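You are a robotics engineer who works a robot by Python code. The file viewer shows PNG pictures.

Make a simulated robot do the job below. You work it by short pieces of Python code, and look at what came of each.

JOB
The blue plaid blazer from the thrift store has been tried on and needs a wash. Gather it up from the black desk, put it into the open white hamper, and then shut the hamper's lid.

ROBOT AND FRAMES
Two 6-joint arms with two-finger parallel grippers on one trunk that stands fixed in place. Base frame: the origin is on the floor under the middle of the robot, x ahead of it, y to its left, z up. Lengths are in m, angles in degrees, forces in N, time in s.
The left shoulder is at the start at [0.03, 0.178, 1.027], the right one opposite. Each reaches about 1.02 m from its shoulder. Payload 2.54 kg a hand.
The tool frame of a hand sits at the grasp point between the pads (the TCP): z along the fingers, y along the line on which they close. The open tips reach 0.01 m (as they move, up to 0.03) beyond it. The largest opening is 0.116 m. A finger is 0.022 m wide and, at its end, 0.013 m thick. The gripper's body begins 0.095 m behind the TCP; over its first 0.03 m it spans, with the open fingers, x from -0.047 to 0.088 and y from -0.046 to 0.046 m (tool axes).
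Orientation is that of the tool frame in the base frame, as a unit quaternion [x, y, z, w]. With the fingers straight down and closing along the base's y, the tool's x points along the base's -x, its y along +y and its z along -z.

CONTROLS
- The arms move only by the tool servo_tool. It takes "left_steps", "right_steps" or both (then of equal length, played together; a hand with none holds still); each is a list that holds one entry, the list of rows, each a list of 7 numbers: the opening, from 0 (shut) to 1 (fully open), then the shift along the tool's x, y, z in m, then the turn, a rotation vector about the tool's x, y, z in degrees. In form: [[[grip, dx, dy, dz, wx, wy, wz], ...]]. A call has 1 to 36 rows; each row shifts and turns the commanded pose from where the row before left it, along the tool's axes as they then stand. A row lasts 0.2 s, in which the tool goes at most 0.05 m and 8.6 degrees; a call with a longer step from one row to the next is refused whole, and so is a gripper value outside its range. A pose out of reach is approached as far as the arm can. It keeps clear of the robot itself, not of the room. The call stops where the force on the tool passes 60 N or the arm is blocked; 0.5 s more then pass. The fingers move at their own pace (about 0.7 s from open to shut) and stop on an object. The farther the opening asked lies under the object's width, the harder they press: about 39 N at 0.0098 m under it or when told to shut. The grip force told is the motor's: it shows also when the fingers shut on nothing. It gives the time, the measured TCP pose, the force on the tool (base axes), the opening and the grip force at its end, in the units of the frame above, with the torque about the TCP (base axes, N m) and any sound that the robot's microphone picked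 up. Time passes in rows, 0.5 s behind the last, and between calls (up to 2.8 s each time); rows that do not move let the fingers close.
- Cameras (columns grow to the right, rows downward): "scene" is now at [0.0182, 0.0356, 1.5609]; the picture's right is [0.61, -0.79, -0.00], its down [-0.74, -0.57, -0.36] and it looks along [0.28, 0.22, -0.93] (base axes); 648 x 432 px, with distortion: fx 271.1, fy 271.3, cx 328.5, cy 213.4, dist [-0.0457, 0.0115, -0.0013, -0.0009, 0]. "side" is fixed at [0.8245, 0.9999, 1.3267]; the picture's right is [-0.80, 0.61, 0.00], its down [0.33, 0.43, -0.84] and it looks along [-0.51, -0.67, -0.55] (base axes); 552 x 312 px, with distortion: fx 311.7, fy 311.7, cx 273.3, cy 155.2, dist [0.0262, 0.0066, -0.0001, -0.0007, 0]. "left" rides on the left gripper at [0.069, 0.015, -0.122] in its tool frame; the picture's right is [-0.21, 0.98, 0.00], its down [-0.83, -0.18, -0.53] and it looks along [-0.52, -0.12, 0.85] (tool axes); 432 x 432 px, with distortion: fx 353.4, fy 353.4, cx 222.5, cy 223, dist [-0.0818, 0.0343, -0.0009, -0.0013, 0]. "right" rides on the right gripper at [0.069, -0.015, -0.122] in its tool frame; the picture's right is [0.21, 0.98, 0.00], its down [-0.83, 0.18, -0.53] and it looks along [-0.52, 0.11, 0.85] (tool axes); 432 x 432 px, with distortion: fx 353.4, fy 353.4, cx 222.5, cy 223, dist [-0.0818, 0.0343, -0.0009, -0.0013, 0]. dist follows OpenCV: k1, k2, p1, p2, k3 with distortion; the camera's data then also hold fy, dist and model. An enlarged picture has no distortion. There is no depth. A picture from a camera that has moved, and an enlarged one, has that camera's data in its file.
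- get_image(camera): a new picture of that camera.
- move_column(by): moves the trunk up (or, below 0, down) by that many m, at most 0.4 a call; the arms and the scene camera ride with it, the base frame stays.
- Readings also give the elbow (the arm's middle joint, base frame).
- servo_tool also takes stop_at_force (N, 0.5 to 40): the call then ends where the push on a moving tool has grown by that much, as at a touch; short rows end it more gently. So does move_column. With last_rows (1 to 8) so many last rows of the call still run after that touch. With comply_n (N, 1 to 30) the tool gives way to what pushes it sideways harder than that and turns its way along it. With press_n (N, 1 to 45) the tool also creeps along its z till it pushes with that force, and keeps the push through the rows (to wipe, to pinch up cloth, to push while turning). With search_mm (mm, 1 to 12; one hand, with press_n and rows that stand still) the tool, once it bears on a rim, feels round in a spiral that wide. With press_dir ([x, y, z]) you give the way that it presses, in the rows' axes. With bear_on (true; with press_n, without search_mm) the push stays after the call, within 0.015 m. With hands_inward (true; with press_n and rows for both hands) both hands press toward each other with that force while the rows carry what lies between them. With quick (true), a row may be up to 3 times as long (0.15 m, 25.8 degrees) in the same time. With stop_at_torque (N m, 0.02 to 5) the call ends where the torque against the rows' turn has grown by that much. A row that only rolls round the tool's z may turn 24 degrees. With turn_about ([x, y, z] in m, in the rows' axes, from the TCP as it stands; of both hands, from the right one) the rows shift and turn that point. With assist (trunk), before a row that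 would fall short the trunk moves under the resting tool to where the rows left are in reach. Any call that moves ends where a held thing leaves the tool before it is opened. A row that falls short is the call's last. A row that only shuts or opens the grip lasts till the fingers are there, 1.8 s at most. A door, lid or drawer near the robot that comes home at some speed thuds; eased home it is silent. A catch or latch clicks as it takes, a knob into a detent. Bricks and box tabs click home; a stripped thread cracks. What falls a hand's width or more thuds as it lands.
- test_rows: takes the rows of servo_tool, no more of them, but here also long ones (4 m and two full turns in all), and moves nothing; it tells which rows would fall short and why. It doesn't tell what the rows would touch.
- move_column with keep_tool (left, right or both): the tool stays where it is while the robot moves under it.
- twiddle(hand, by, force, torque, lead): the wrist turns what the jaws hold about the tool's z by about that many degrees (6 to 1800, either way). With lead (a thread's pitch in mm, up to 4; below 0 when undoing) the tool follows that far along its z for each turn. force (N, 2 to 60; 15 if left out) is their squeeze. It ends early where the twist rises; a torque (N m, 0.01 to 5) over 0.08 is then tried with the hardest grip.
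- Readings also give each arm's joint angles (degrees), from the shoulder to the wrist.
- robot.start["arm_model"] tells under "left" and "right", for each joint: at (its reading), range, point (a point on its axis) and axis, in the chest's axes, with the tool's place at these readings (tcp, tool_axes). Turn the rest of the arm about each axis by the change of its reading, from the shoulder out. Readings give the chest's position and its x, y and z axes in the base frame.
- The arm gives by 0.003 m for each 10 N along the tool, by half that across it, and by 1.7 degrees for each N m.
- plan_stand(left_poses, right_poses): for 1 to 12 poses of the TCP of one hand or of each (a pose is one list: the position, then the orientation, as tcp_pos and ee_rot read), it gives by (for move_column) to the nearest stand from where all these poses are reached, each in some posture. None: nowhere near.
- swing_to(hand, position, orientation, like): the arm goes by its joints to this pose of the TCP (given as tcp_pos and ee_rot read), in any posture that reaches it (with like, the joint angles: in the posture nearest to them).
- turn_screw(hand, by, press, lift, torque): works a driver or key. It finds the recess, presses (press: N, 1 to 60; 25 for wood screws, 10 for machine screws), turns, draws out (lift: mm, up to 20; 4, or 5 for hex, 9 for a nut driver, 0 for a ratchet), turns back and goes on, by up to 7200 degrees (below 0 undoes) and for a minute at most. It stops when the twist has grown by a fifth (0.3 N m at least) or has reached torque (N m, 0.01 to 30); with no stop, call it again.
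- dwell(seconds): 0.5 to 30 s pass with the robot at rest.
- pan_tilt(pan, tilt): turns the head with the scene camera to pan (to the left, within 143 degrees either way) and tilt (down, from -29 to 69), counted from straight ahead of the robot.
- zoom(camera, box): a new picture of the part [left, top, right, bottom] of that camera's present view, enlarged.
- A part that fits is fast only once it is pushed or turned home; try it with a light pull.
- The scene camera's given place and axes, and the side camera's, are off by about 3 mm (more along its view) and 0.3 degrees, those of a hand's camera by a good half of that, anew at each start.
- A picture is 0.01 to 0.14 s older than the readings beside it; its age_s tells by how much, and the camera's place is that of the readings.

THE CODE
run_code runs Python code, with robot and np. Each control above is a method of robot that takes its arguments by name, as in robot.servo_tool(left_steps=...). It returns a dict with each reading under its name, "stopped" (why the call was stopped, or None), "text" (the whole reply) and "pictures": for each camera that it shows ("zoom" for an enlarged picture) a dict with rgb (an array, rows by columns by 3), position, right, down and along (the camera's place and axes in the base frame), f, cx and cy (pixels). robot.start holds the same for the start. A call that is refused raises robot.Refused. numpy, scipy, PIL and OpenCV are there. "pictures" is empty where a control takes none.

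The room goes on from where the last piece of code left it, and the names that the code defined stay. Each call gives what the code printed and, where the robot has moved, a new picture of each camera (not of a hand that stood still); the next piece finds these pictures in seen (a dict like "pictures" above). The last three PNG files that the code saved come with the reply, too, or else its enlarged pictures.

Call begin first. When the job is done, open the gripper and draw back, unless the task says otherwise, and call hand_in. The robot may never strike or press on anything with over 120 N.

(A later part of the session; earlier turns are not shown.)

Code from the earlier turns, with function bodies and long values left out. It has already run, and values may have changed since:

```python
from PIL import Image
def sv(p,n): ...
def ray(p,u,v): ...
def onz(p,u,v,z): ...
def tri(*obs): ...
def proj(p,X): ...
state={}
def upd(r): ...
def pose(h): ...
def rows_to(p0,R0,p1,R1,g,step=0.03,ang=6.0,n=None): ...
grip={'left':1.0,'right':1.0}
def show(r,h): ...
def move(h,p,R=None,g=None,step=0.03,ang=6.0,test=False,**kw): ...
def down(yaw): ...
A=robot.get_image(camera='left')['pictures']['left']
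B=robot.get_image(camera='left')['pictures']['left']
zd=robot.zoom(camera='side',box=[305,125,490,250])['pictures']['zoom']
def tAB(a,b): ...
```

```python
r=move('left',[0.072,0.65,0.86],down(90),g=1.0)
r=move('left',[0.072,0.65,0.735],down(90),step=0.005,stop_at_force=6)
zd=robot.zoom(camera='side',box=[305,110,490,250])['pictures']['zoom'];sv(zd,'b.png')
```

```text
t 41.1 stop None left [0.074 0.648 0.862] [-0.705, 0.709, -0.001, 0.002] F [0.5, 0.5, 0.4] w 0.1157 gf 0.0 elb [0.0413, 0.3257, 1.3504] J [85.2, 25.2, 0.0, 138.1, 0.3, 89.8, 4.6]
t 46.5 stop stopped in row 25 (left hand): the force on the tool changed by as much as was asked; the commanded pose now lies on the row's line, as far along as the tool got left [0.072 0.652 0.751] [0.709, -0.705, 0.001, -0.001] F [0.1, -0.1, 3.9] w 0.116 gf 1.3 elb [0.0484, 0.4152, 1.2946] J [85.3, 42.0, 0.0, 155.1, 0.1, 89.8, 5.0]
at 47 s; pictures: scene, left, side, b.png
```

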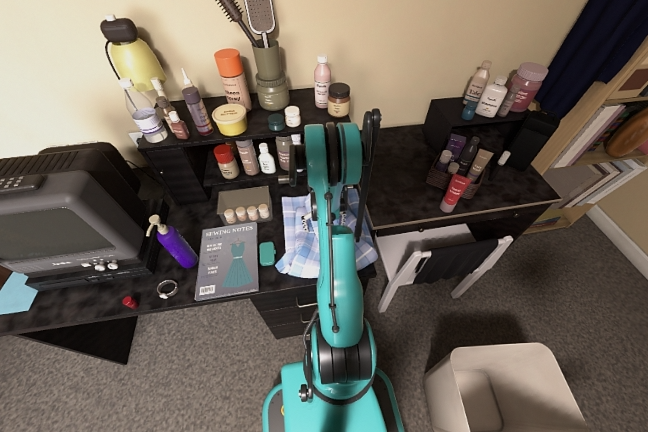

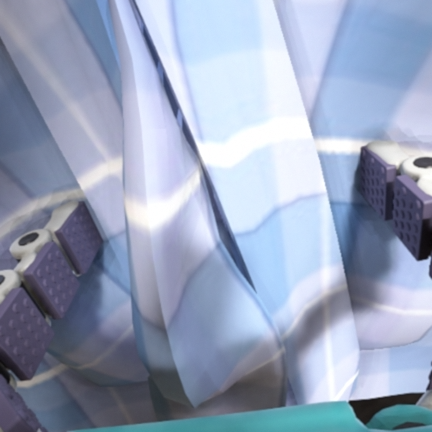

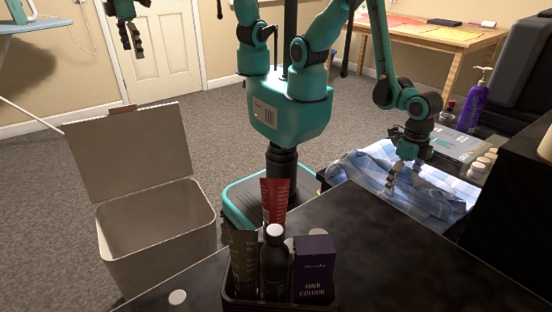

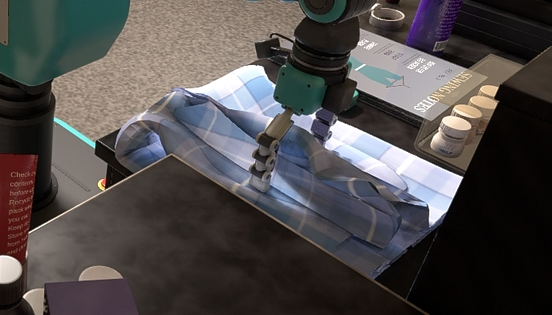

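```python
rows=[[1,0,0,0,0,0,0]]*3+[[float(g),0,0,0,0,0,0] for g in np.linspace(0.93,0,15)]+[[0,0,0,0,0,0,0]]*3
r=upd(robot.servo_tool(left_steps=[rows],press_n=8));grip['left']=0.0;show(r,'left')
zd=robot.zoom(camera='side',box=[340,120,470,220])['pictures']['zoom'];sv(zd,'b.png')
```

```text
t 54.1 stop None left [0.071 0.652 0.769] [0.708, -0.706, -0.001, 0.001] F [-1.1, 0.6, 8.3] w 0.0086 gf 38.1 elb [0.0479, 0.4, 1.3085] J [85.1, 39.2, 0.0, 152.3, -0.1, 90.0, 5.0]
at 54 s; pictures: scene, left, side, b.png
```

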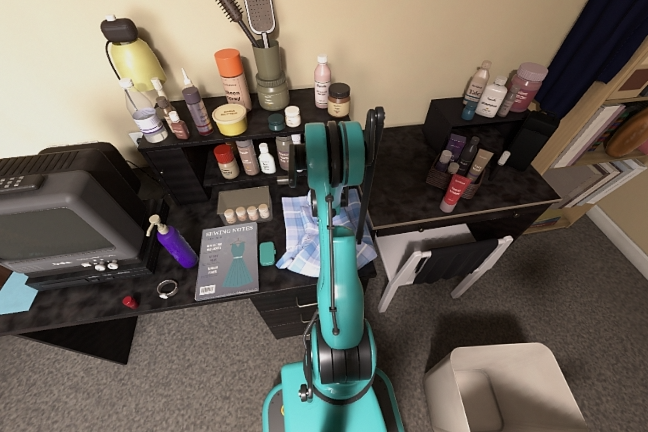

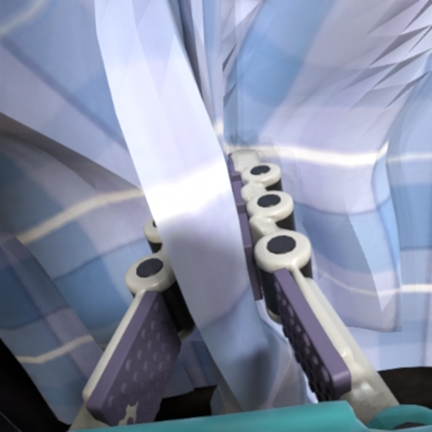

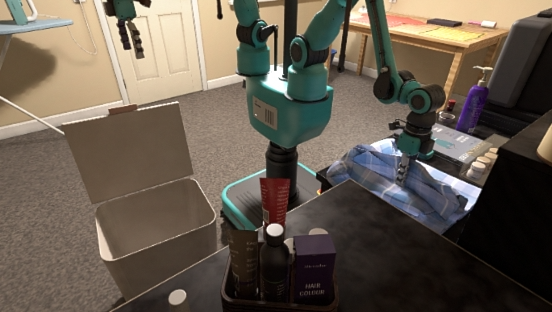

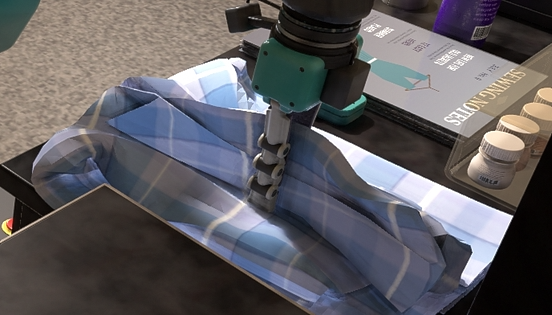

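```python
r=move('left',[0.08,0.645,0.90],down(90),step=0.012)
r=upd(robot.dwell(seconds=3));show(r,'left')
if r['left_width']>0.005:
    r=move('left',[0.095,0.63,1.03],down(90),step=0.012)
zd=robot.zoom(camera='side',box=[260,20,520,250])['pictures']['zoom'];sv(zd,'b.png')
```

```text
t 57.0 stop None left [0.08  0.646 0.897] [0.708, -0.706, -0.006, -0.004] F [0.3, 1.5, -5.5] w 0.0078 gf 34.1 elb [0.0427, 0.2993, 1.3619] J [84.0, 20.1, 0.0, 131.9, 0.0, 89.2, 6.2]
t 60.0 stop None left [0.079 0.646 0.897] [0.708, -0.706, 0.001, -0.004] F [-0.3, 0.4, -4.7] w 0.0078 gf 34.0 elb [0.0435, 0.3001, 1.3611] J [84.2, 20.3, 0.0, 131.7, 0.3, 89.7, 5.9]
t 63.6 stop None left [0.096 0.63  1.031] [0.707, -0.707, -0.001, 0.002] F [-0.8, 0.4, -6.5] w 0.0078 gf 33.8 elb [0.0349, 0.2246, 1.3816] J [81.8, 7.3, 0.0, 108.6, -0.1, 90.0, 8.2]
at 64 s; pictures: scene, left, side, b.png
```

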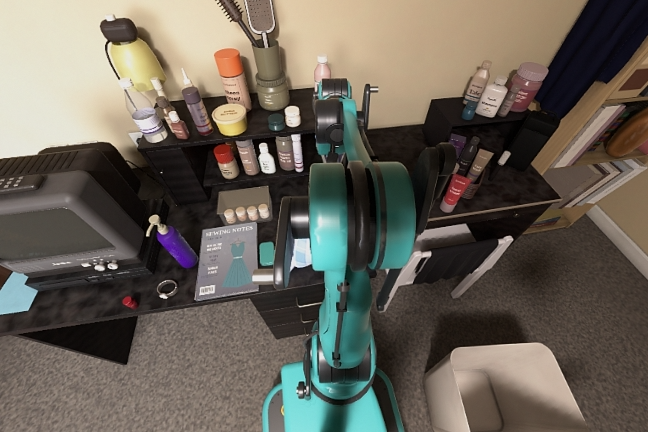

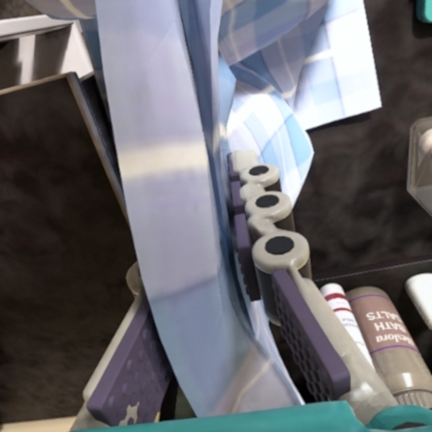

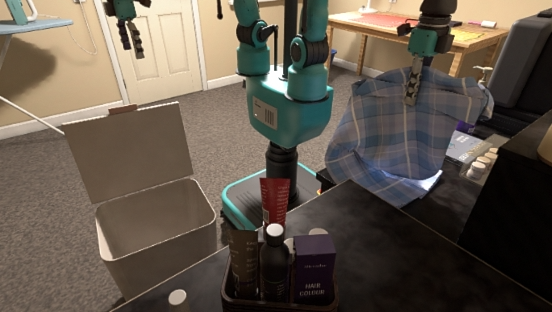

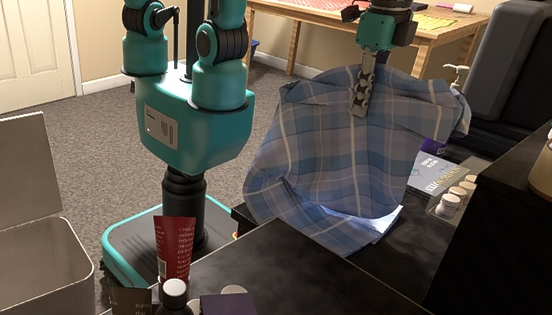

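```python
r=upd(robot.move_column(by=0.2));show(r,'left')
```

```text
t 66.8 stop None left [0.096 0.63  1.23 ] [0.708, -0.707, 0.0, 0.004] F [-0.2, -1.2, -6.6] w 0.0078 gf 33.5 elb [0.0362, 0.2215, 1.5785] J [81.8, 7.3, 0.0, 108.3, -0.2, 90.2, 8.2]
at 67 s; pictures: scene, right, left, side
```

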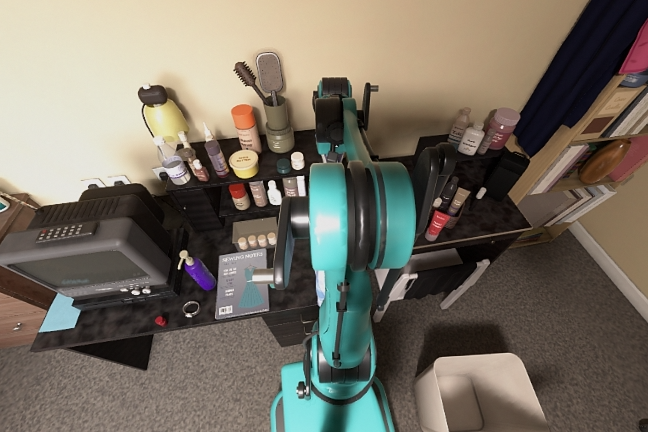

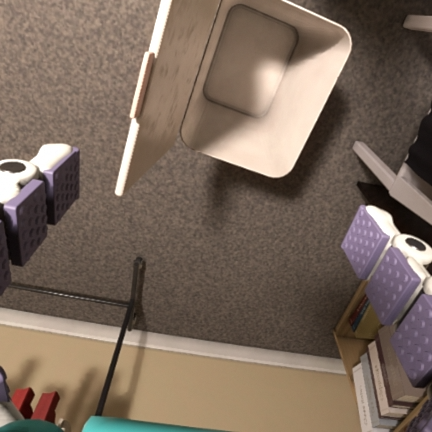

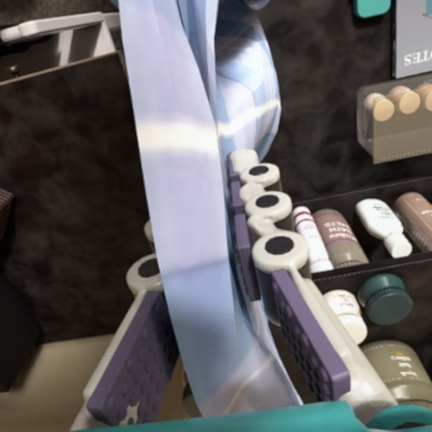

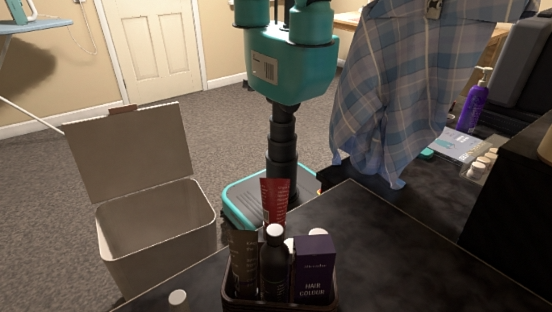

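```python
r=upd(robot.move_column(by=0.24));show(r,'left')
r=upd(robot.dwell(seconds=1.5));show(r,'left')
```

```text
t 72.6 stop None left [0.097 0.63  1.47 ] [0.708, -0.707, 0.0, 0.004] F [0.1, 0.3, -7.5] w 0.0078 gf 33.4 elb [0.0372, 0.2209, 1.8208] J [81.8, 7.3, 0.0, 108.3, -0.2, 90.2, 8.2]
t 74.2 stop None left [0.097 0.63  1.47 ] [0.708, -0.707, 0.0, 0.004] F [-0.2, 0.4, -7.0] w 0.0078 gf 33.8 elb [0.0372, 0.2209, 1.8208] J [81.8, 7.2, 0.0, 108.2, -0.2, 90.2, 8.2]
at 74 s; pictures: scene, right, left, side
```

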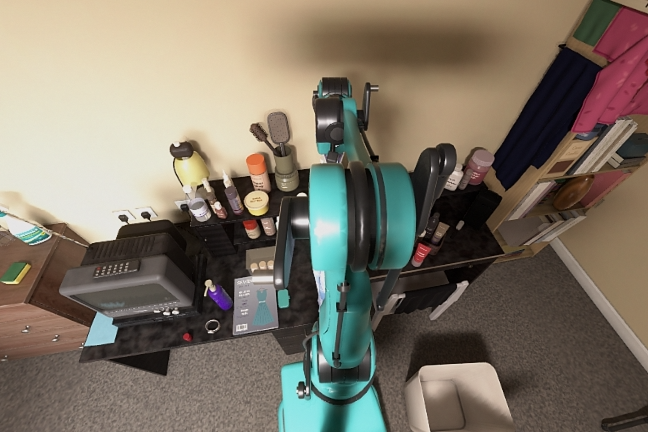

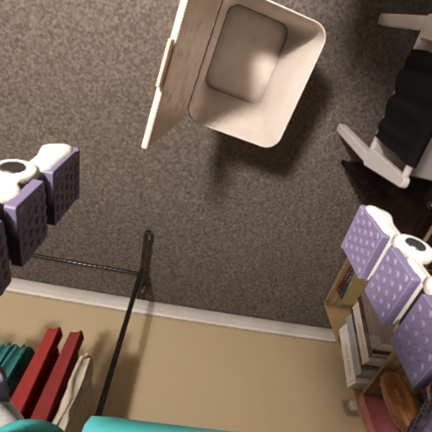

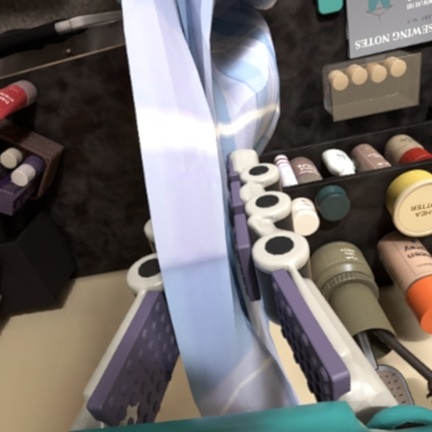

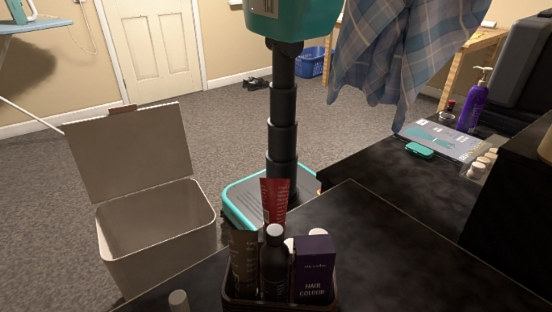

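```python
print(state['right_tcp_pos'])
r=move('right',[0.42,-0.48,1.49],down(-35))
r=move('left',[0.32,0.52,1.48],down(55),step=0.02,ang=3)
r=move('left',[0.53,0.30,1.48],down(18),step=0.02,ang=3)
r=move('left',[0.66,0.05,1.48],down(-8),step=0.02,ang=3)
r=upd(robot.pan_tilt(pan=0,tilt=62))
```

```text
[0.5536, -0.0921, 1.4916]
t 79.4 stop None right [ 0.42  -0.483  1.49 ] [0.3, 0.954, -0.002, 0.0] F [-0.2, -0.5, 0.5] w 0.1159 gf 0.1 elb [0.0886, -0.2252, 1.8121] J [38.4, 12.5, 0.0, 103.8, 0.1, 89.9, -3.5]
t 82.8 stop None left [0.319 0.519 1.48 ] [-0.464, 0.886, -0.002, 0.005] F [-0.6, 0.4, -7.9] w 0.0078 gf 34.3 elb [0.0473, 0.2011, 1.8218] J [50.2, 4.9, 0.0, 106.8, 0.5, 89.5, 5.0]
t 86.9 stop None left [0.529 0.297 1.476] [-0.155, 0.988, -0.002, -0.002] F [0.3, -0.7, -7.6] w 0.0078 gf 33.2 elb [0.1208, 0.2, 1.8096] J [13.7, 15.5, 0.0, 105.0, 0.3, 90.2, 4.2]
t 91.3 stop None left [0.658 0.051 1.48 ] [0.073, 0.997, 0.002, -0.002] F [-0.3, -0.2, -7.2] w 0.0078 gf 33.6 elb [0.2369, 0.1374, 1.7529] J [-11.4, 36.5, 0.0, 94.6, -0.2, 90.0, 3.0]
at 93 s; pictures: scene, right, left, side
```

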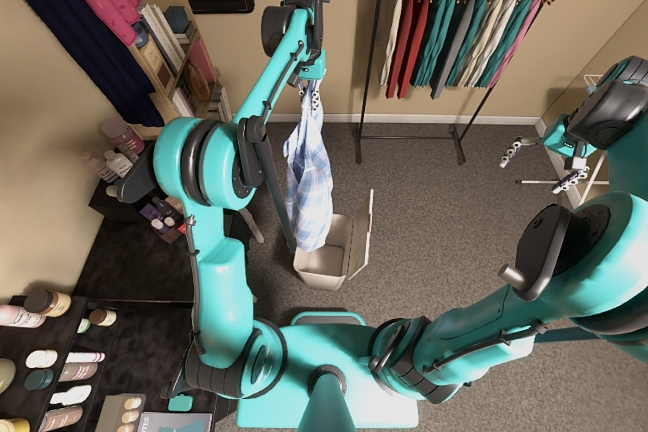

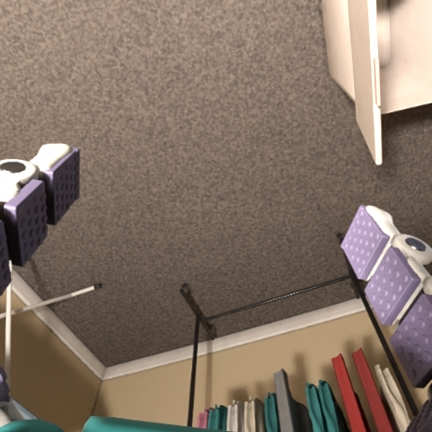

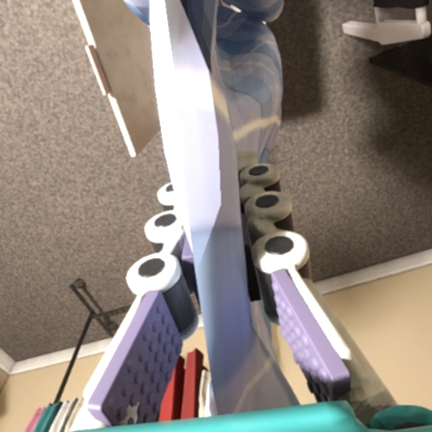

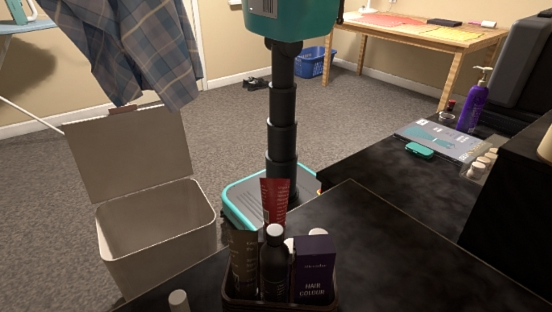

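```python
r=upd(robot.move_column(by=-0.3));show(r,'left')
r=upd(robot.dwell(seconds=1))
zs=robot.zoom(camera='scene',box=[200,60,440,320])['pictures']['zoom'];sv(zs,'a.png')
zd=robot.zoom(camera='side',box=[0,0,300,300])['pictures']['zoom'];sv(zd,'b.png')
```

```text
t 100.8 stop None left [0.658 0.053 1.18 ] [0.073, 0.997, 0.002, -0.002] F [-0.6, -0.4, -7.5] w 0.0078 gf 33.3 elb [0.2367, 0.1371, 1.4573] J [-11.4, 36.6, 0.0, 95.0, -0.2, 90.0, 3.0]
at 102 s; pictures: scene, right, left, side, a.png, b.png
```

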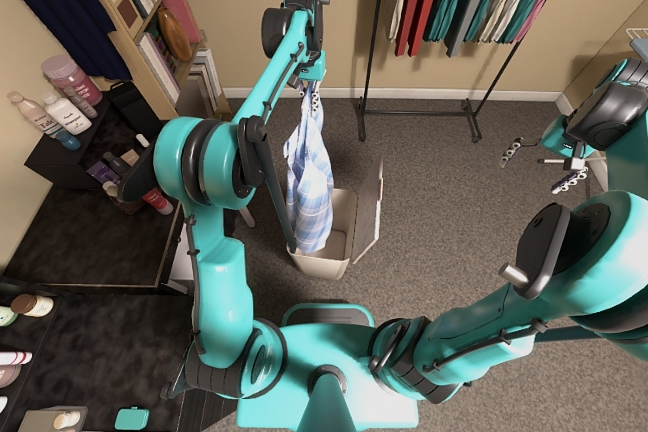

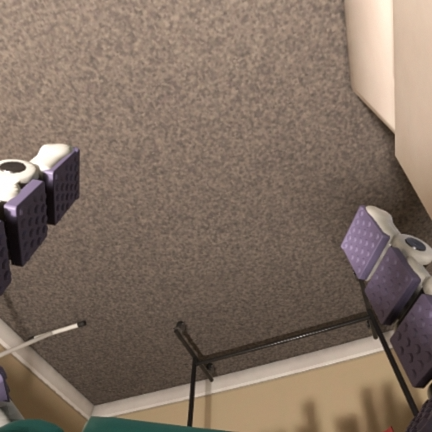

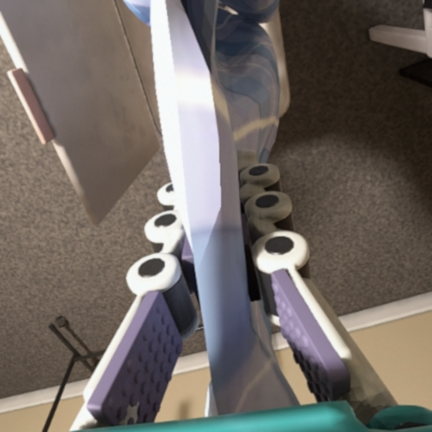

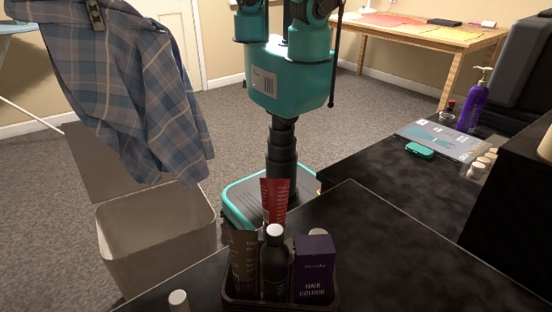

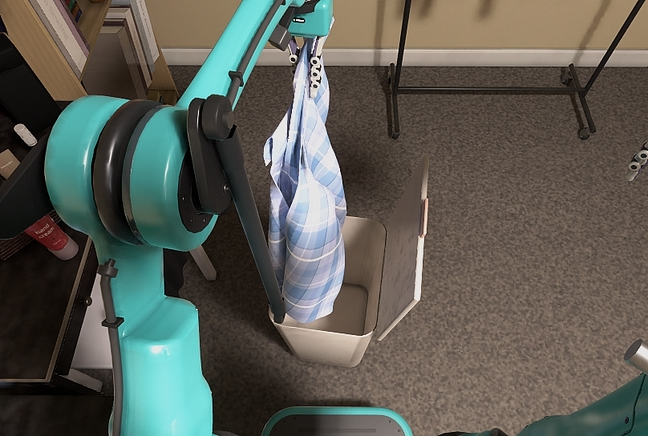

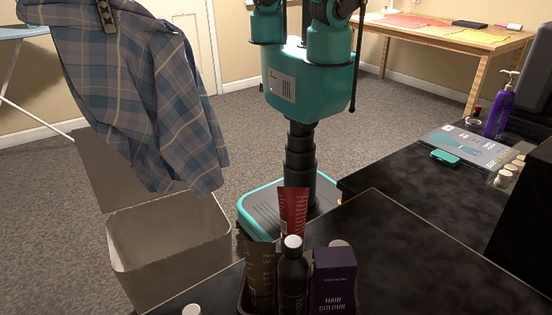

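```python
def onplane(p,u,v,P,n):
    o,d=ray(p,u,v);return o+d*((np.array(P)-o)@n)/(d@n)
ey=np.array([0.139,0.990,0]);ex=np.array([0.990,-0.139,0])
for off in (0.05,0.11):
  print(off)
  for u,v in [(229,163),(221,183),(200,197),(165,196),(145,186),(110,148),(80,118),(62,80),(185,40),(197,75),(215,115),(35,0)]:
    print((u,v),onplane(zd,u,v,[0.66,off,1],ey))
print(tri((zd,229,163),(zs,292,320)),tri((zd,221,183),(zs,330,312)))
```

```text
0.05
(229, 163) [0.407 0.086 0.684]
(221, 183) [0.446 0.08  0.61 ]
(200, 197) [0.527 0.069 0.577]
(165, 196) [0.638 0.053 0.626]
(145, 186) [0.688 0.046 0.687]
(110, 148) [0.746 0.038 0.845]
(80, 118) [0.789 0.032 0.95 ]
(62, 80) [0.795 0.031 1.054]
(185, 40) [0.487 0.074 1.114]
(197, 75) [0.469 0.077 1.014]
(215, 115) [0.433 0.082 0.877]
(35, 0) [0.788 0.032 1.231]
0.11
(229, 163) [0.433 0.142 0.724]
(221, 183) [0.469 0.137 0.654]
(200, 197) [0.546 0.126 0.623]
(165, 196) [0.65  0.111 0.669]
(145, 186) [0.696 0.105 0.726]
(110, 148) [0.751 0.097 0.875]
(80, 118) [0.791 0.092 0.973]
(62, 80) [0.797 0.091 1.071]
(185, 40) [0.507 0.131 1.127]
(197, 75) [0.491 0.134 1.033]
(215, 115) [0.457 0.138 0.905]
(35, 0) [0.79  0.092 1.237]
(array([0.411, 0.107, 0.696]), [0.0059, 0.0059]) (array([0.448, 0.033, 0.588]), [0.0212, 0.0212])
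at 102 s; pictures: none, as the robot has not moved
```

```python
r=move('left',[0.75,0.0,1.18],down(-8),step=0.012)
r=upd(robot.dwell(seconds=1))
r=upd(robot.move_column(by=-0.2));show(r,'left')
zs=robot.zoom(camera='scene',box=[200,60,440,320])['pictures']['zoom'];sv(zs,'a.png')
zd=robot.zoom(camera='side',box=[0,0,300,300])['pictures']['zoom'];sv(zd,'b.png')
```

```text
t 104.8 stop None left [0.741 0.004 1.178] [0.07, 0.998, 0.002, 0.0] F [0.3, 0.6, -6.3] w 0.0078 gf 34.0 elb [0.3657, 0.0936, 1.2604] J [-13.8, 78.9, 0.0, 59.2, -0.2, 89.7, 5.8]
t 108.9 stop None left [0.741 0.004 0.98 ] [0.07, 0.998, 0.002, 0.0] F [0.9, -0.3, -6.5] w 0.0078 gf 33.8 elb [0.3641, 0.0944, 1.0617] J [-13.8, 78.9, 0.0, 59.3, -0.2, 89.8, 5.8]
at 109 s; pictures: scene, right, left, side, a.png, b.png
```

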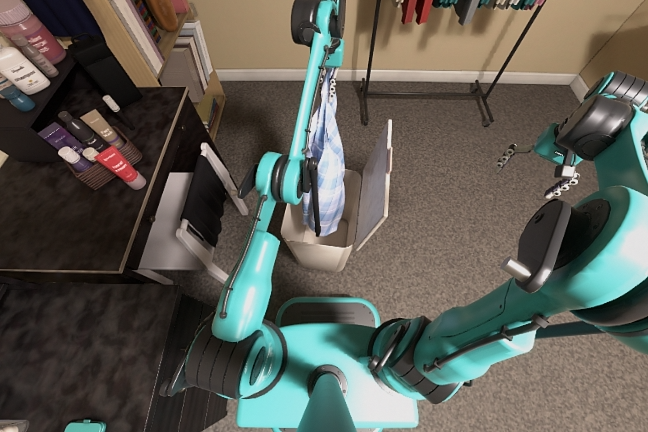

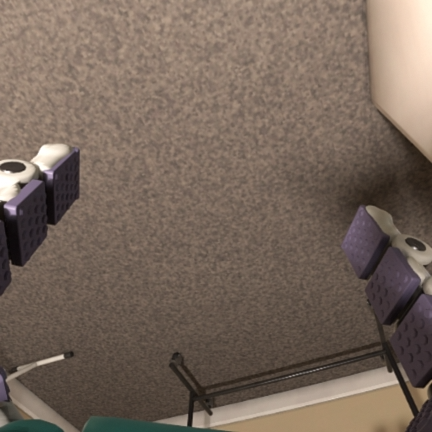

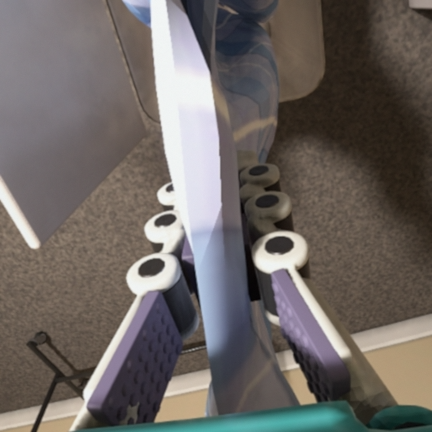

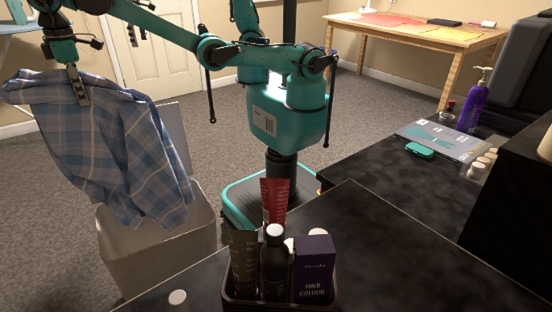

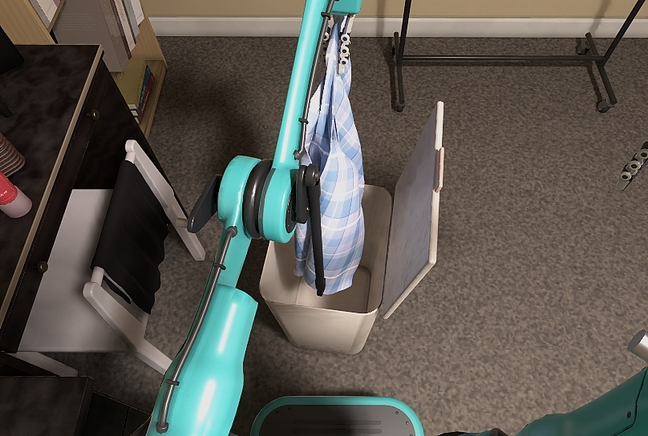

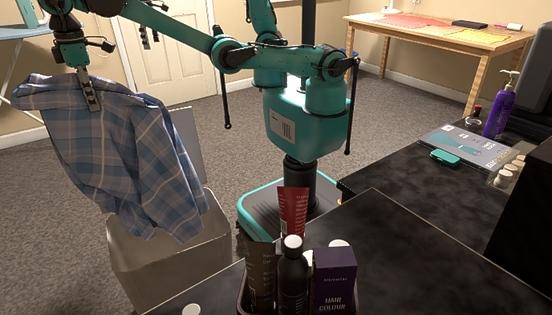

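```python
r=move('left',[0.715,0.012,0.88],down(-8),step=0.012)
r=move('left',[0.66,0.022,0.75],down(-8),step=0.012)
zs=robot.zoom(camera='scene',box=[240,120,420,300])['pictures']['zoom'];sv(zs,'a.png')
zd=robot.zoom(camera='side',box=[20,80,260,310])['pictures']['zoom'];sv(zd,'b.png')
```

```text
t 112.4 stop None left [0.738 0.005 0.961] [0.07, 0.998, 0.002, 0.0] F [0.0, -0.1, -6.6] w 0.0078 gf 32.7 elb [0.3702, 0.0957, 1.029] J [-13.8, 84.5, 0.0, 56.2, -0.2, 89.8, 5.8]
t 113.0 stop None left [0.736 0.004 0.958] [0.07, 0.998, 0.002, 0.0] F [0.0, -0.4, -6.6] w 0.0078 gf 34.0 elb [0.3714, 0.0925, 1.0255] J [-13.8, 84.8, 0.0, 56.0, -0.2, 89.8, 5.8]
at 113 s; pictures: scene, left, side, a.png, b.png
```

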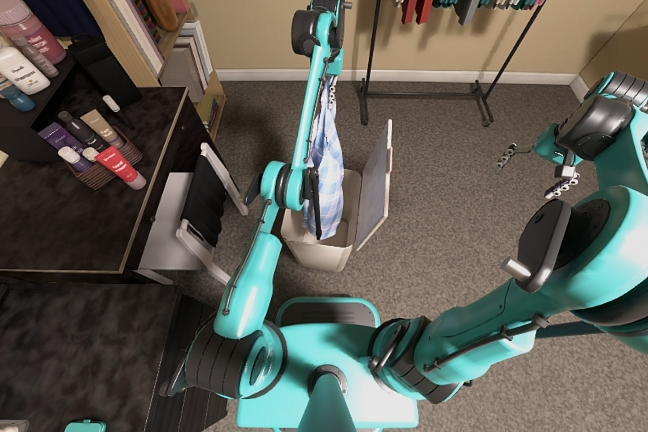

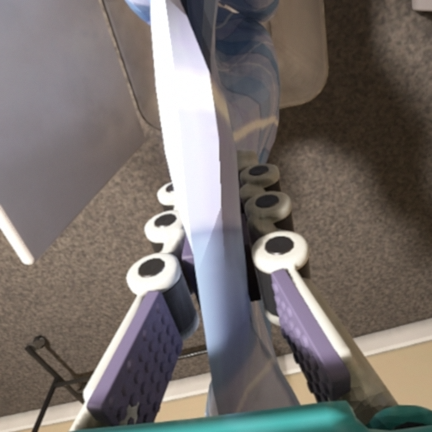

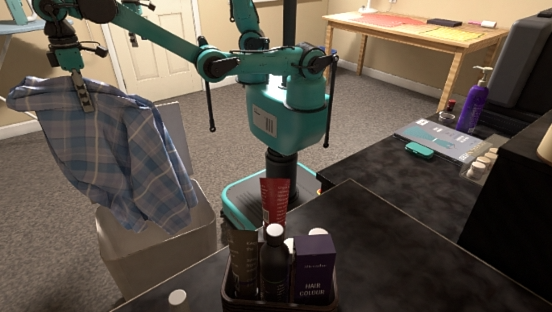

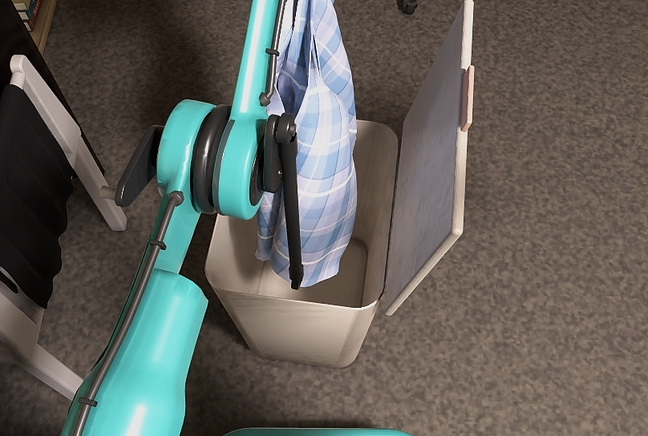

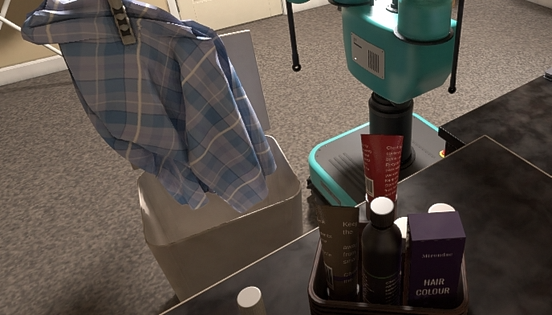

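```python
print(r['text'])
r=upd(robot.swing_to(hand='left',position=[0.725,0.008,0.95],orientation=list(map(float,down(-8).as_quat())),like=[-13.8,52,0,90,0,90,5.8]));show(r,'left');print(r['text'])
```

```text
time: 113.0
left_tcp_pos: [0.7361, 0.0045, 0.9583]
left_ee_rot: [0.07, 0.998, 0.002, 0.0]
left_force: [0.0, -0.4, -6.6]
left_wrist_torque: [-0.09, -0.38, 0.09]
left_width: 0.0078
left_grasp_force: 34.0
left_joint angles: [-13.8, 84.8, 0.0, 56.0, -0.2, 89.8, 5.8]
left_elbow: [0.3714, 0.0925, 1.0255]
left hand out of reach, approached as far as the arm can: row 1 (row 1: joint 2 at its end (1 is at the shoulder); short by 0.011 m and 0.0 degrees)
right_tcp_pos: [0.4201, -0.486, 0.9896]
right_ee_rot: [0.3, 0.954, -0.001, 0.0]
right_force: [0.7, -0.9, -0.7]
right_wrist_torque: [-0.01, -0.01, -0.05]
right_width: 0.1159
right_grasp_force: 0.2
right_joint angles: [38.5, 13.2, 0.0, 107.9, 0.2, 89.8, -3.6]
right_elbow: [0.0952, -0.2259, 1.3433]
left joints allow a turn about the tool's z of: [170.0, -160.0]
trunk travel left (down, up): [-0.04, 0.5]
chest position: [0.004, -0.0003, 0.9932]
chest axes: [[1.0, 0.0, -0.004], [0.0, 1.0, 0.0013], [0.004, -0.0013, 1.0]]
head pan, tilt: [0.1, 62.1]
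t 116.2 stop None left [0.727 0.007 0.952] [0.07, 0.998, 0.003, -0.007] F [0.1, -0.3, -6.5] w 0.0078 gf 33.3 elb [0.3716, 0.0956, 1.0096] J [-13.8, 86.0, 0.0, 53.8, -0.2, 90.6, 5.8]
time: 116.2
left_tcp_pos: [0.727, 0.0074, 0.9519]
left_ee_rot: [0.07, 0.998, 0.003, -0.007]
left_force: [0.1, -0.3, -6.5]
left_wrist_torque: [-0.1, -0.43, 0.11]
left_width: 0.0078
left_grasp_force: 33.3
left_joint angles: [-13.8, 86.0, 0.0, 53.8, -0.2, 90.6, 5.8]
left_elbow: [0.3716, 0.0956, 1.0096]
right_tcp_pos: [0.4201, -0.486, 0.9896]
right_ee_rot: [0.3, 0.954, -0.001, 0.0]
right_force: [-0.2, -0.1, 0.6]
right_wrist_torque: [-0.04, 0.0, -0.02]
right_width: 0.1159
right_grasp_force: 0.2
right_joint angles: [38.5, 12.7, 0.0, 106.2, 0.2, 89.8, -3.6]
right_elbow: [0.0933, -0.2284, 1.3312]
trunk travel left (down, up): [-0.04, 0.5]
chest position: [0.0046, -0.0024, 0.9822]
chest axes: [[1.0, 0.0, -0.004], [0.0, 1.0, 0.0013], [0.004, -0.0013, 1.0]]
head pan, tilt: [0.1, 62.1]
at 116 s; pictures: scene, left, side
```

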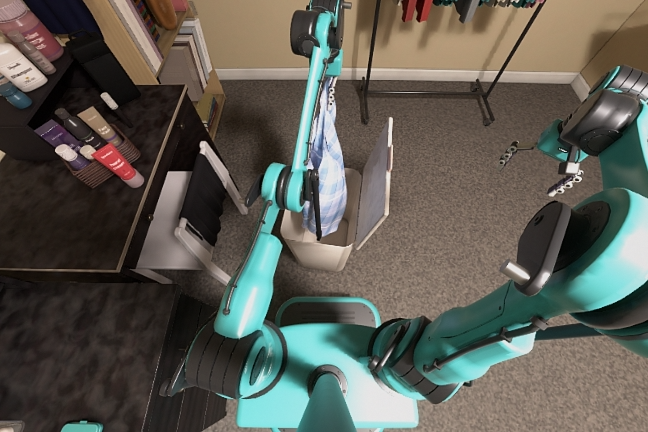

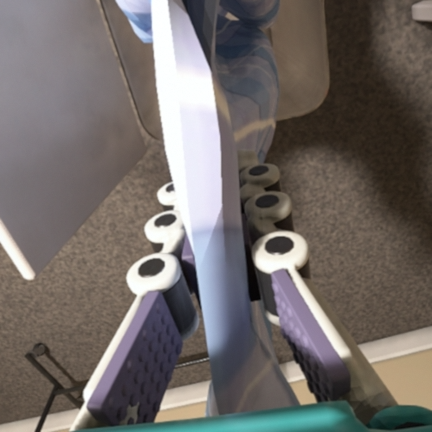

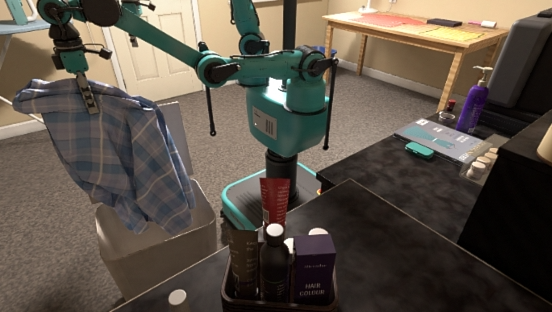

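```python
for p in ([0.70,0.012,0.87],[0.66,0.02,0.75],[0.63,0.025,0.55],[0.78,0.0,0.93]):
    p0,R0=pose('left')
    rows=rows_to(p0,R0,p,down(-8),0.0,step=0.045)
    print(p,robot.test_rows(left_steps=[rows])['text'])
```

```text
[0.7, 0.012, 0.87] every row is in reach
[0.66, 0.02, 0.75] every row is in reach
[0.63, 0.025, 0.55] every row is in reach
[0.78, 0.0, 0.93] left hand would fall short: row 2 (row 2: the arm is stretched; short by 0.012 m and 0.0 degrees; the last pose is in reach with the trunk moved by 0.05 m; with assist the robot looks for a place from which the rows are in reach)
at 119 s; pictures: scene, side
```

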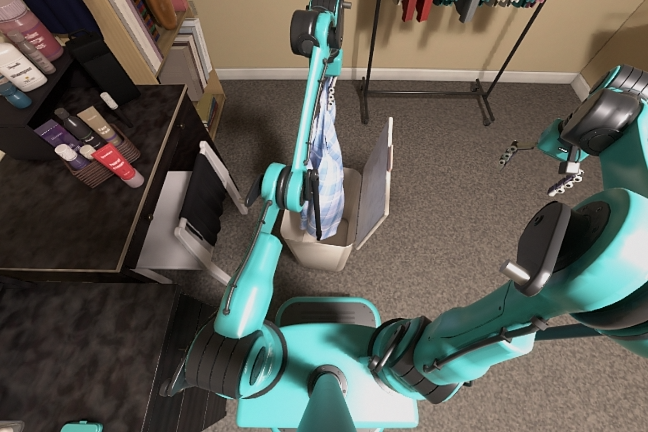

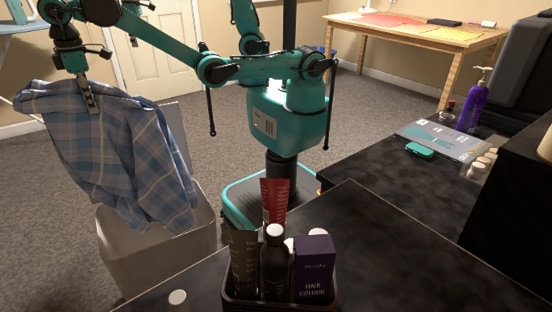

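```python
r=move('left',[0.70,0.012,0.87],down(-8),step=0.045);print(r['text'])
```

```text
t 123.9 stop stopped in row 2 (left hand): the arm was blocked; the commanded pose is now the measured one left [0.724 0.009 0.932] [0.068, 0.997, 0.007, -0.025] F [-0.3, 0.8, -6.4] w 0.0078 gf 33.0 elb [0.3728, 0.0923, 0.9977] J [-13.8, 86.0, 0.0, 55.3, -0.1, 92.7, 6.0]
time: 123.9
left_tcp_pos: [0.7236, 0.0088, 0.9317]
left_ee_rot: [0.068, 0.997, 0.007, -0.025]
left_force: [-0.3, 0.8, -6.4]
left_wrist_torque: [-0.07, -0.42, 0.08]
left_width: 0.0078
left_grasp_force: 33.0
left_joint angles: [-13.8, 86.0, 0.0, 55.3, -0.1, 92.7, 6.0]
left_elbow: [0.3728, 0.0923, 0.9977]
right_tcp_pos: [0.4201, -0.486, 0.9896]
right_ee_rot: [0.3, 0.954, -0.001, 0.0]
right_force: [-0.2, 0.5, -0.9]
right_wrist_torque: [0.01, 0.01, 0.01]
right_width: 0.1159
right_grasp_force: 0.0
right_joint angles: [38.5, 12.1, 0.0, 103.8, 0.2, 89.8, -3.6]
right_elbow: [0.0892, -0.2231, 1.3145]
left joints allow a turn about the tool's z of: [0.0, 0.0]
trunk travel left (down, up): [-0.018, 0.522]
chest position: [0.0037, -0.0008, 0.9694]
chest axes: [[1.0, 0.0, -0.004], [0.0, 1.0, 0.0013], [0.004, -0.0013, 1.0]]
head pan, tilt: [0.1, 62.1]
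stops so far: 1
stopped in row 2 (left hand): the arm was blocked; the commanded pose is now the measured one
at 124 s; pictures: scene, left, side
```

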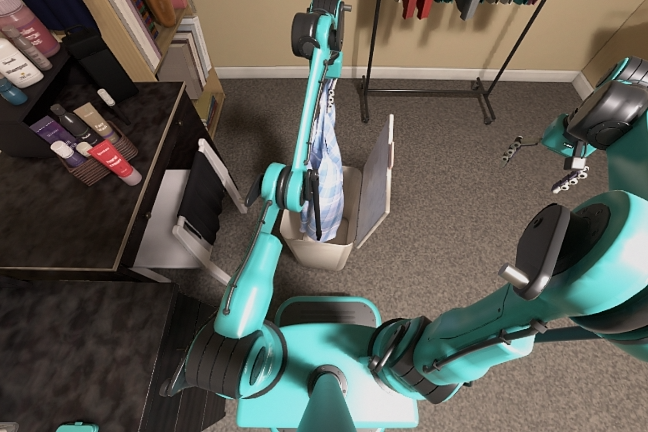

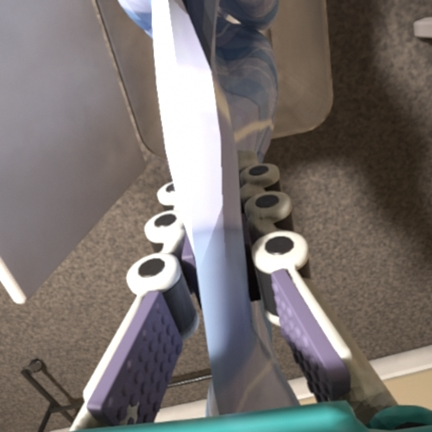

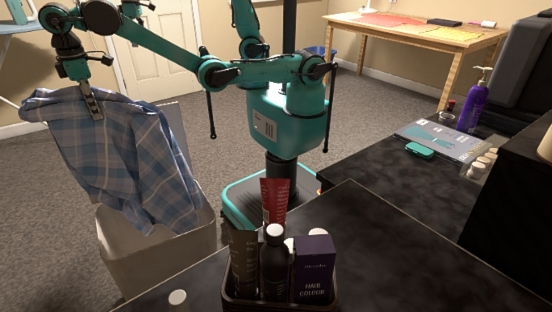

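```python
try:
    r=upd(robot.swing_to(hand='left',position=[0.68,0.015,0.90],orientation=list(map(float,down(-8).as_quat())),like=[-14,45,0,103,0,90,6]));show(r,'left');print(r['text'])
except robot.Refused as e: print('refused',e)
```

```text
t 129.7 stop None left [0.719 0.006 0.917] [0.069, 0.997, 0.007, -0.026] F [0.4, 0.4, -7.6] w 0.0078 gf 33.3 elb [0.3734, 0.0918, 0.9746] J [-14.0, 86.0, 0.0, 54.2, -0.1, 92.8, 6.2]
time: 129.7
left_tcp_pos: [0.7188, 0.0061, 0.9166]
left_ee_rot: [0.069, 0.997, 0.007, -0.026]
left_force: [0.4, 0.4, -7.6]
left_wrist_torque: [-0.09, -0.38, 0.09]
left_width: 0.0078
left_grasp_force: 33.3
left_joint angles: [-14.0, 86.0, 0.0, 54.2, -0.1, 92.8, 6.2]
left_elbow: [0.3734, 0.0918, 0.9746]
right_tcp_pos: [0.4201, -0.486, 0.9896]
right_ee_rot: [0.3, 0.954, -0.001, 0.0]
right_force: [-1.0, 0.7, 0.1]
right_wrist_torque: [0.01, -0.04, 0.02]
right_width: 0.1159
right_grasp_force: 0.1
right_joint angles: [38.5, 11.5, 0.0, 100.3, 0.2, 89.8, -3.6]
right_elbow: [0.085, -0.2188, 1.2991]
trunk travel left (down, up): [-0.018, 0.522]
chest position: [0.0037, -0.0029, 0.9483]
chest axes: [[1.0, 0.0, -0.0039], [0.0, 1.0, 0.0013], [0.0039, -0.0013, 1.0]]
head pan, tilt: [0.1, 62.1]
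stops so far: 1
at 130 s; pictures: scene, left, side
```

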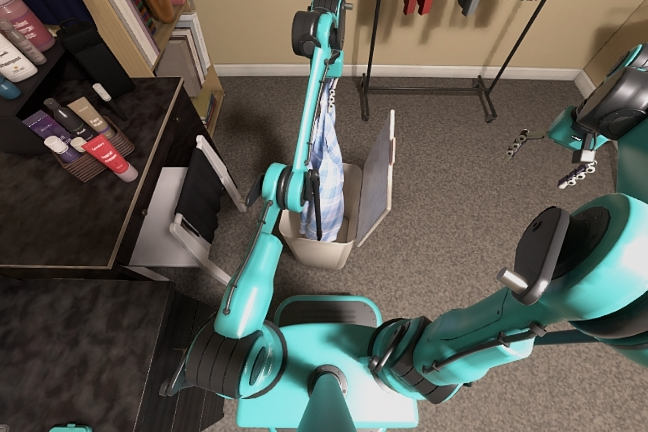

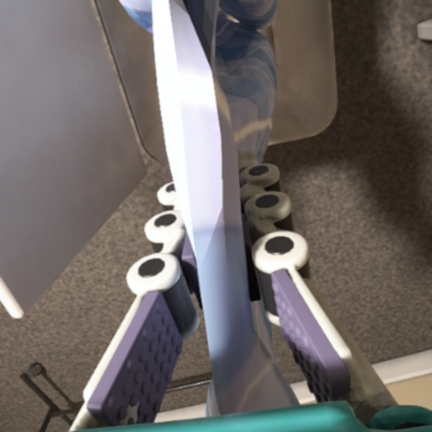

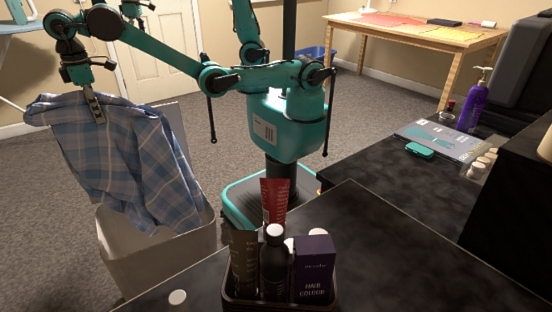

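```python
r=move('left',[0.725,0.005,0.97],down(-8),step=0.012);print(r['text'][-400:])
r=upd(robot.move_column(by=0.36));show(r,'left');print(r['chest position'],r['trunk travel left (down, up)'])
```

```text
t 134.6 stop None left [0.69  0.013 0.958] [0.072, 0.997, 0.002, -0.014] F [0.1, 0.3, -6.6] w 0.0078 gf 33.2 elb [0.3734, 0.0918, 0.9746] J [-13.9, 85.9, 0.0, 44.7, 0.1, 91.3, 5.7]
159
right_grasp_force: 0.1
right_joint angles: [38.5, 11.5, 0.0, 100.3, 0.2, 89.8, -3.6]
right_elbow: [0.0852, -0.2221, 1.2951]
left joints allow a turn about the tool's z of: [170.0, -160.0]
trunk travel left (down, up): [-0.018, 0.522]
chest position: [0.0039, 0.0003, 0.9479]
chest axes: [[1.0, 0.0, -0.0038], [0.0, 1.0, 0.0013], [0.0038, -0.0013, 1.0]]
head pan, tilt: [0.1, 62.1]
stops so far: 1
t 136.7 stop None left [0.69  0.013 0.958] [0.071, 0.997, 0.002, -0.013] F [-0.8, 0.2, -6.6] w 0.0078 gf 33.4 elb [0.3734, 0.0918, 0.9746] J [-13.9, 85.8, 0.0, 44.7, 0.1, 91.3, 5.7]
[0.0039, 0.0003, 0.9479] [0.003, 0.543]
at 137 s; pictures: scene, left, side
```

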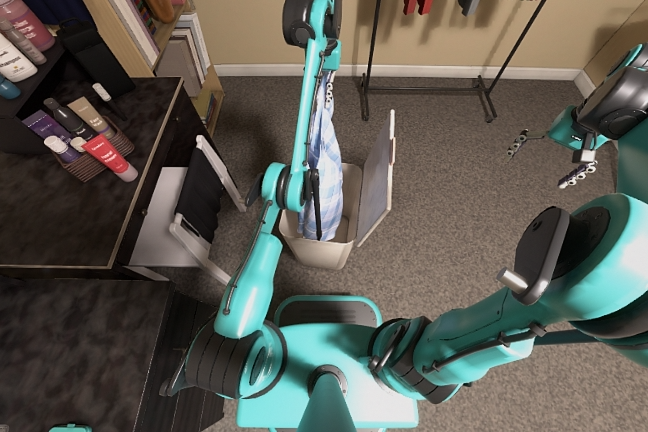

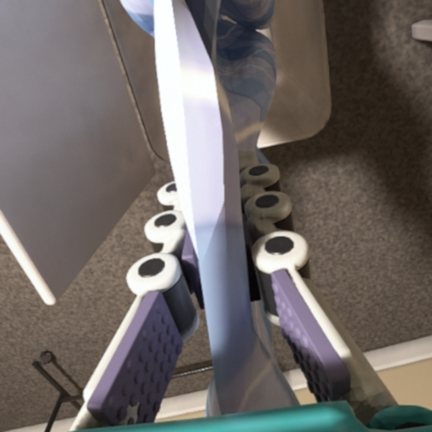

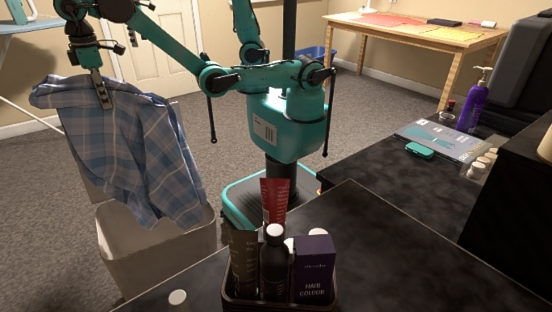

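```python
print(r['text'])
```

```text
time: 136.7
left_tcp_pos: [0.6898, 0.0129, 0.9581]
left_ee_rot: [0.071, 0.997, 0.002, -0.013]
left_force: [-0.8, 0.2, -6.6]
left_wrist_torque: [-0.08, -0.37, 0.09]
left_width: 0.0078
left_grasp_force: 33.4
left_joint angles: [-13.9, 85.8, 0.0, 44.7, 0.1, 91.3, 5.7]
left_elbow: [0.3734, 0.0918, 0.9746]
right_tcp_pos: [0.4201, -0.486, 0.9896]
right_ee_rot: [0.3, 0.954, -0.001, 0.0]
right_force: [0.3, -0.1, -0.4]
right_wrist_torque: [-0.02, 0.01, 0.04]
right_width: 0.1159
right_grasp_force: 0.0
right_joint angles: [38.5, 11.5, 0.0, 100.3, 0.2, 89.8, -3.6]
right_elbow: [0.0852, -0.2221, 1.2951]
right hand out of reach, approached as far as the arm can: row 1
trunk travel left (down, up): [0.003, 0.543]
chest position: [0.0039, 0.0003, 0.9479]
chest axes: [[1.0, 0.0, -0.0039], [0.0, 1.0, 0.0013], [0.0039, -0.0013, 1.0]]
head pan, tilt: [0.1, 62.1]
stops so far: 1
at 137 s; pictures: none, as the robot has not moved
```

```python
r=move('left',[0.695,0.012,1.02],down(-8),step=0.012);print(r['chest position'],r['trunk travel left (down, up)'])
r=upd(robot.move_column(by=0.1));show(r,'left');print(r['text'][-420:])
```

```text
t 141.7 stop None left [0.696 0.013 1.019] [0.07, 0.998, 0.001, -0.001] F [-0.6, 0.4, -6.2] w 0.0078 gf 33.5 elb [0.3618, 0.0969, 1.0499] J [-13.9, 73.5, 0.0, 48.1, 0.0, 89.9, 5.8]
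[0.0038, 0.0003, 0.9479] [0.003, 0.543]
t 144.1 stop None left [0.697 0.011 1.035] [0.07, 0.998, 0.001, -0.001] F [-0.6, 0.8, -7.6] w 0.0078 gf 33.4 elb [0.3478, 0.0998, 1.0809] J [-13.9, 68.3, 0.0, 51.3, 0.0, 89.9, 5.8]
0.0]
right_width: 0.1159
right_grasp_force: 0.0
right_joint angles: [38.5, 11.1, 0.0, 97.6, 0.2, 89.8, -3.6]
right_elbow: [0.0821, -0.2208, 1.2949]
right hand out of reach, approached as far as the arm can: row 1
trunk travel left (down, up): [0.003, 0.543]
chest position: [0.0039, 0.0003, 0.9479]
chest axes: [[1.0, 0.0, -0.0038], [0.0, 1.0, 0.0013], [0.0038, -0.0013, 1.0]]
head pan, tilt: [0.1, 62.1]
stops so far: 1
at 144 s; pictures: scene, right, left, side
```

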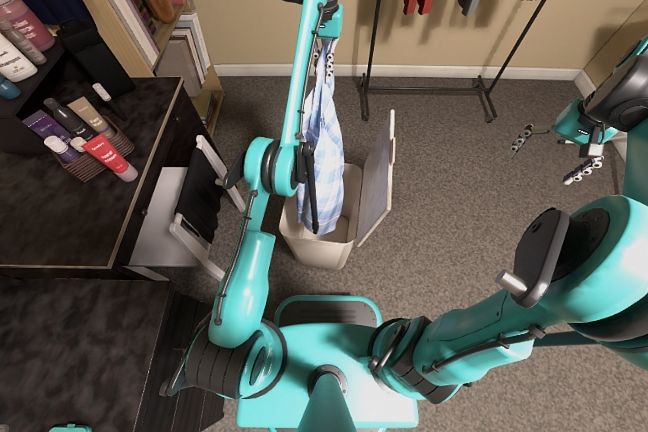

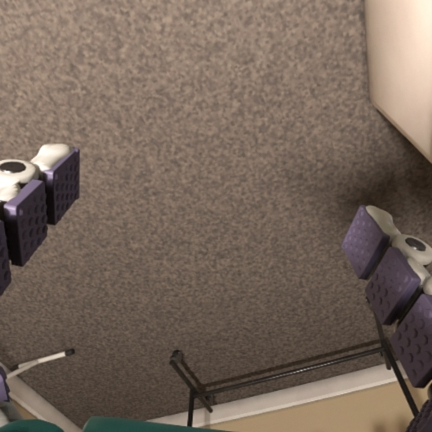

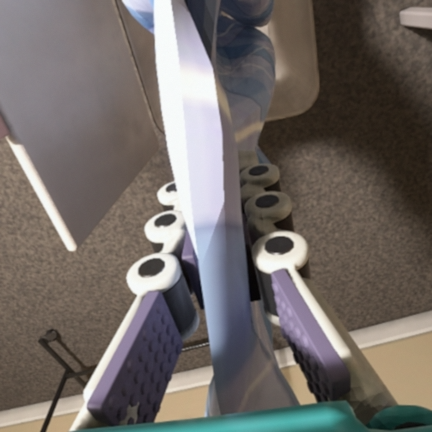

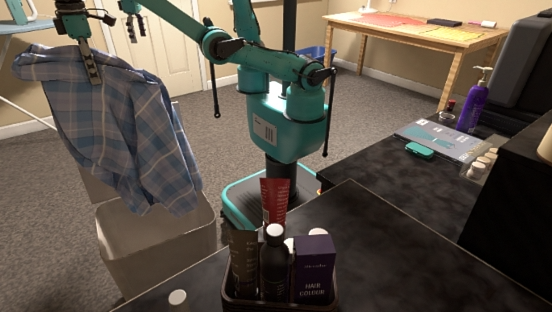

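```python
r=move('left',[0.697,0.011,1.075],down(-8),step=0.008);print(r['chest position'],r['trunk travel left (down, up)']);print(r['text'][-520:])
```

```text
t 146.6 stop None left [0.697 0.011 1.048] [0.07, 0.998, 0.001, -0.001] F [0.3, 0.1, -6.9] w 0.0078 gf 33.5 elb [0.3519, 0.0971, 1.0897] J [-14.0, 70.3, 0.0, 50.0, 0.0, 89.9, 5.9]
[0.0038, -0.0015, 0.968] [0.003, 0.543]
ot: [0.3, 0.954, -0.001, 0.0]
right_force: [0.0, 0.2, 1.1]
right_wrist_torque: [0.02, -0.01, 0.0]
right_width: 0.1159
right_grasp_force: 0.1
right_joint angles: [38.5, 11.6, 0.0, 101.1, 0.2, 89.8, -3.7]
right_elbow: [0.0845, -0.2202, 1.3163]
left joints allow a turn about the tool's z of: [170.0, -160.0]
trunk travel left (down, up): [0.003, 0.543]
chest position: [0.0038, -0.0015, 0.968]
chest axes: [[1.0, 0.0001, -0.0036], [-0.0001, 1.0, 0.0013], [0.0036, -0.0013, 1.0]]
head pan, tilt: [0.1, 62.1]
stops so far: 1
at 147 s; pictures: scene, left, side
```

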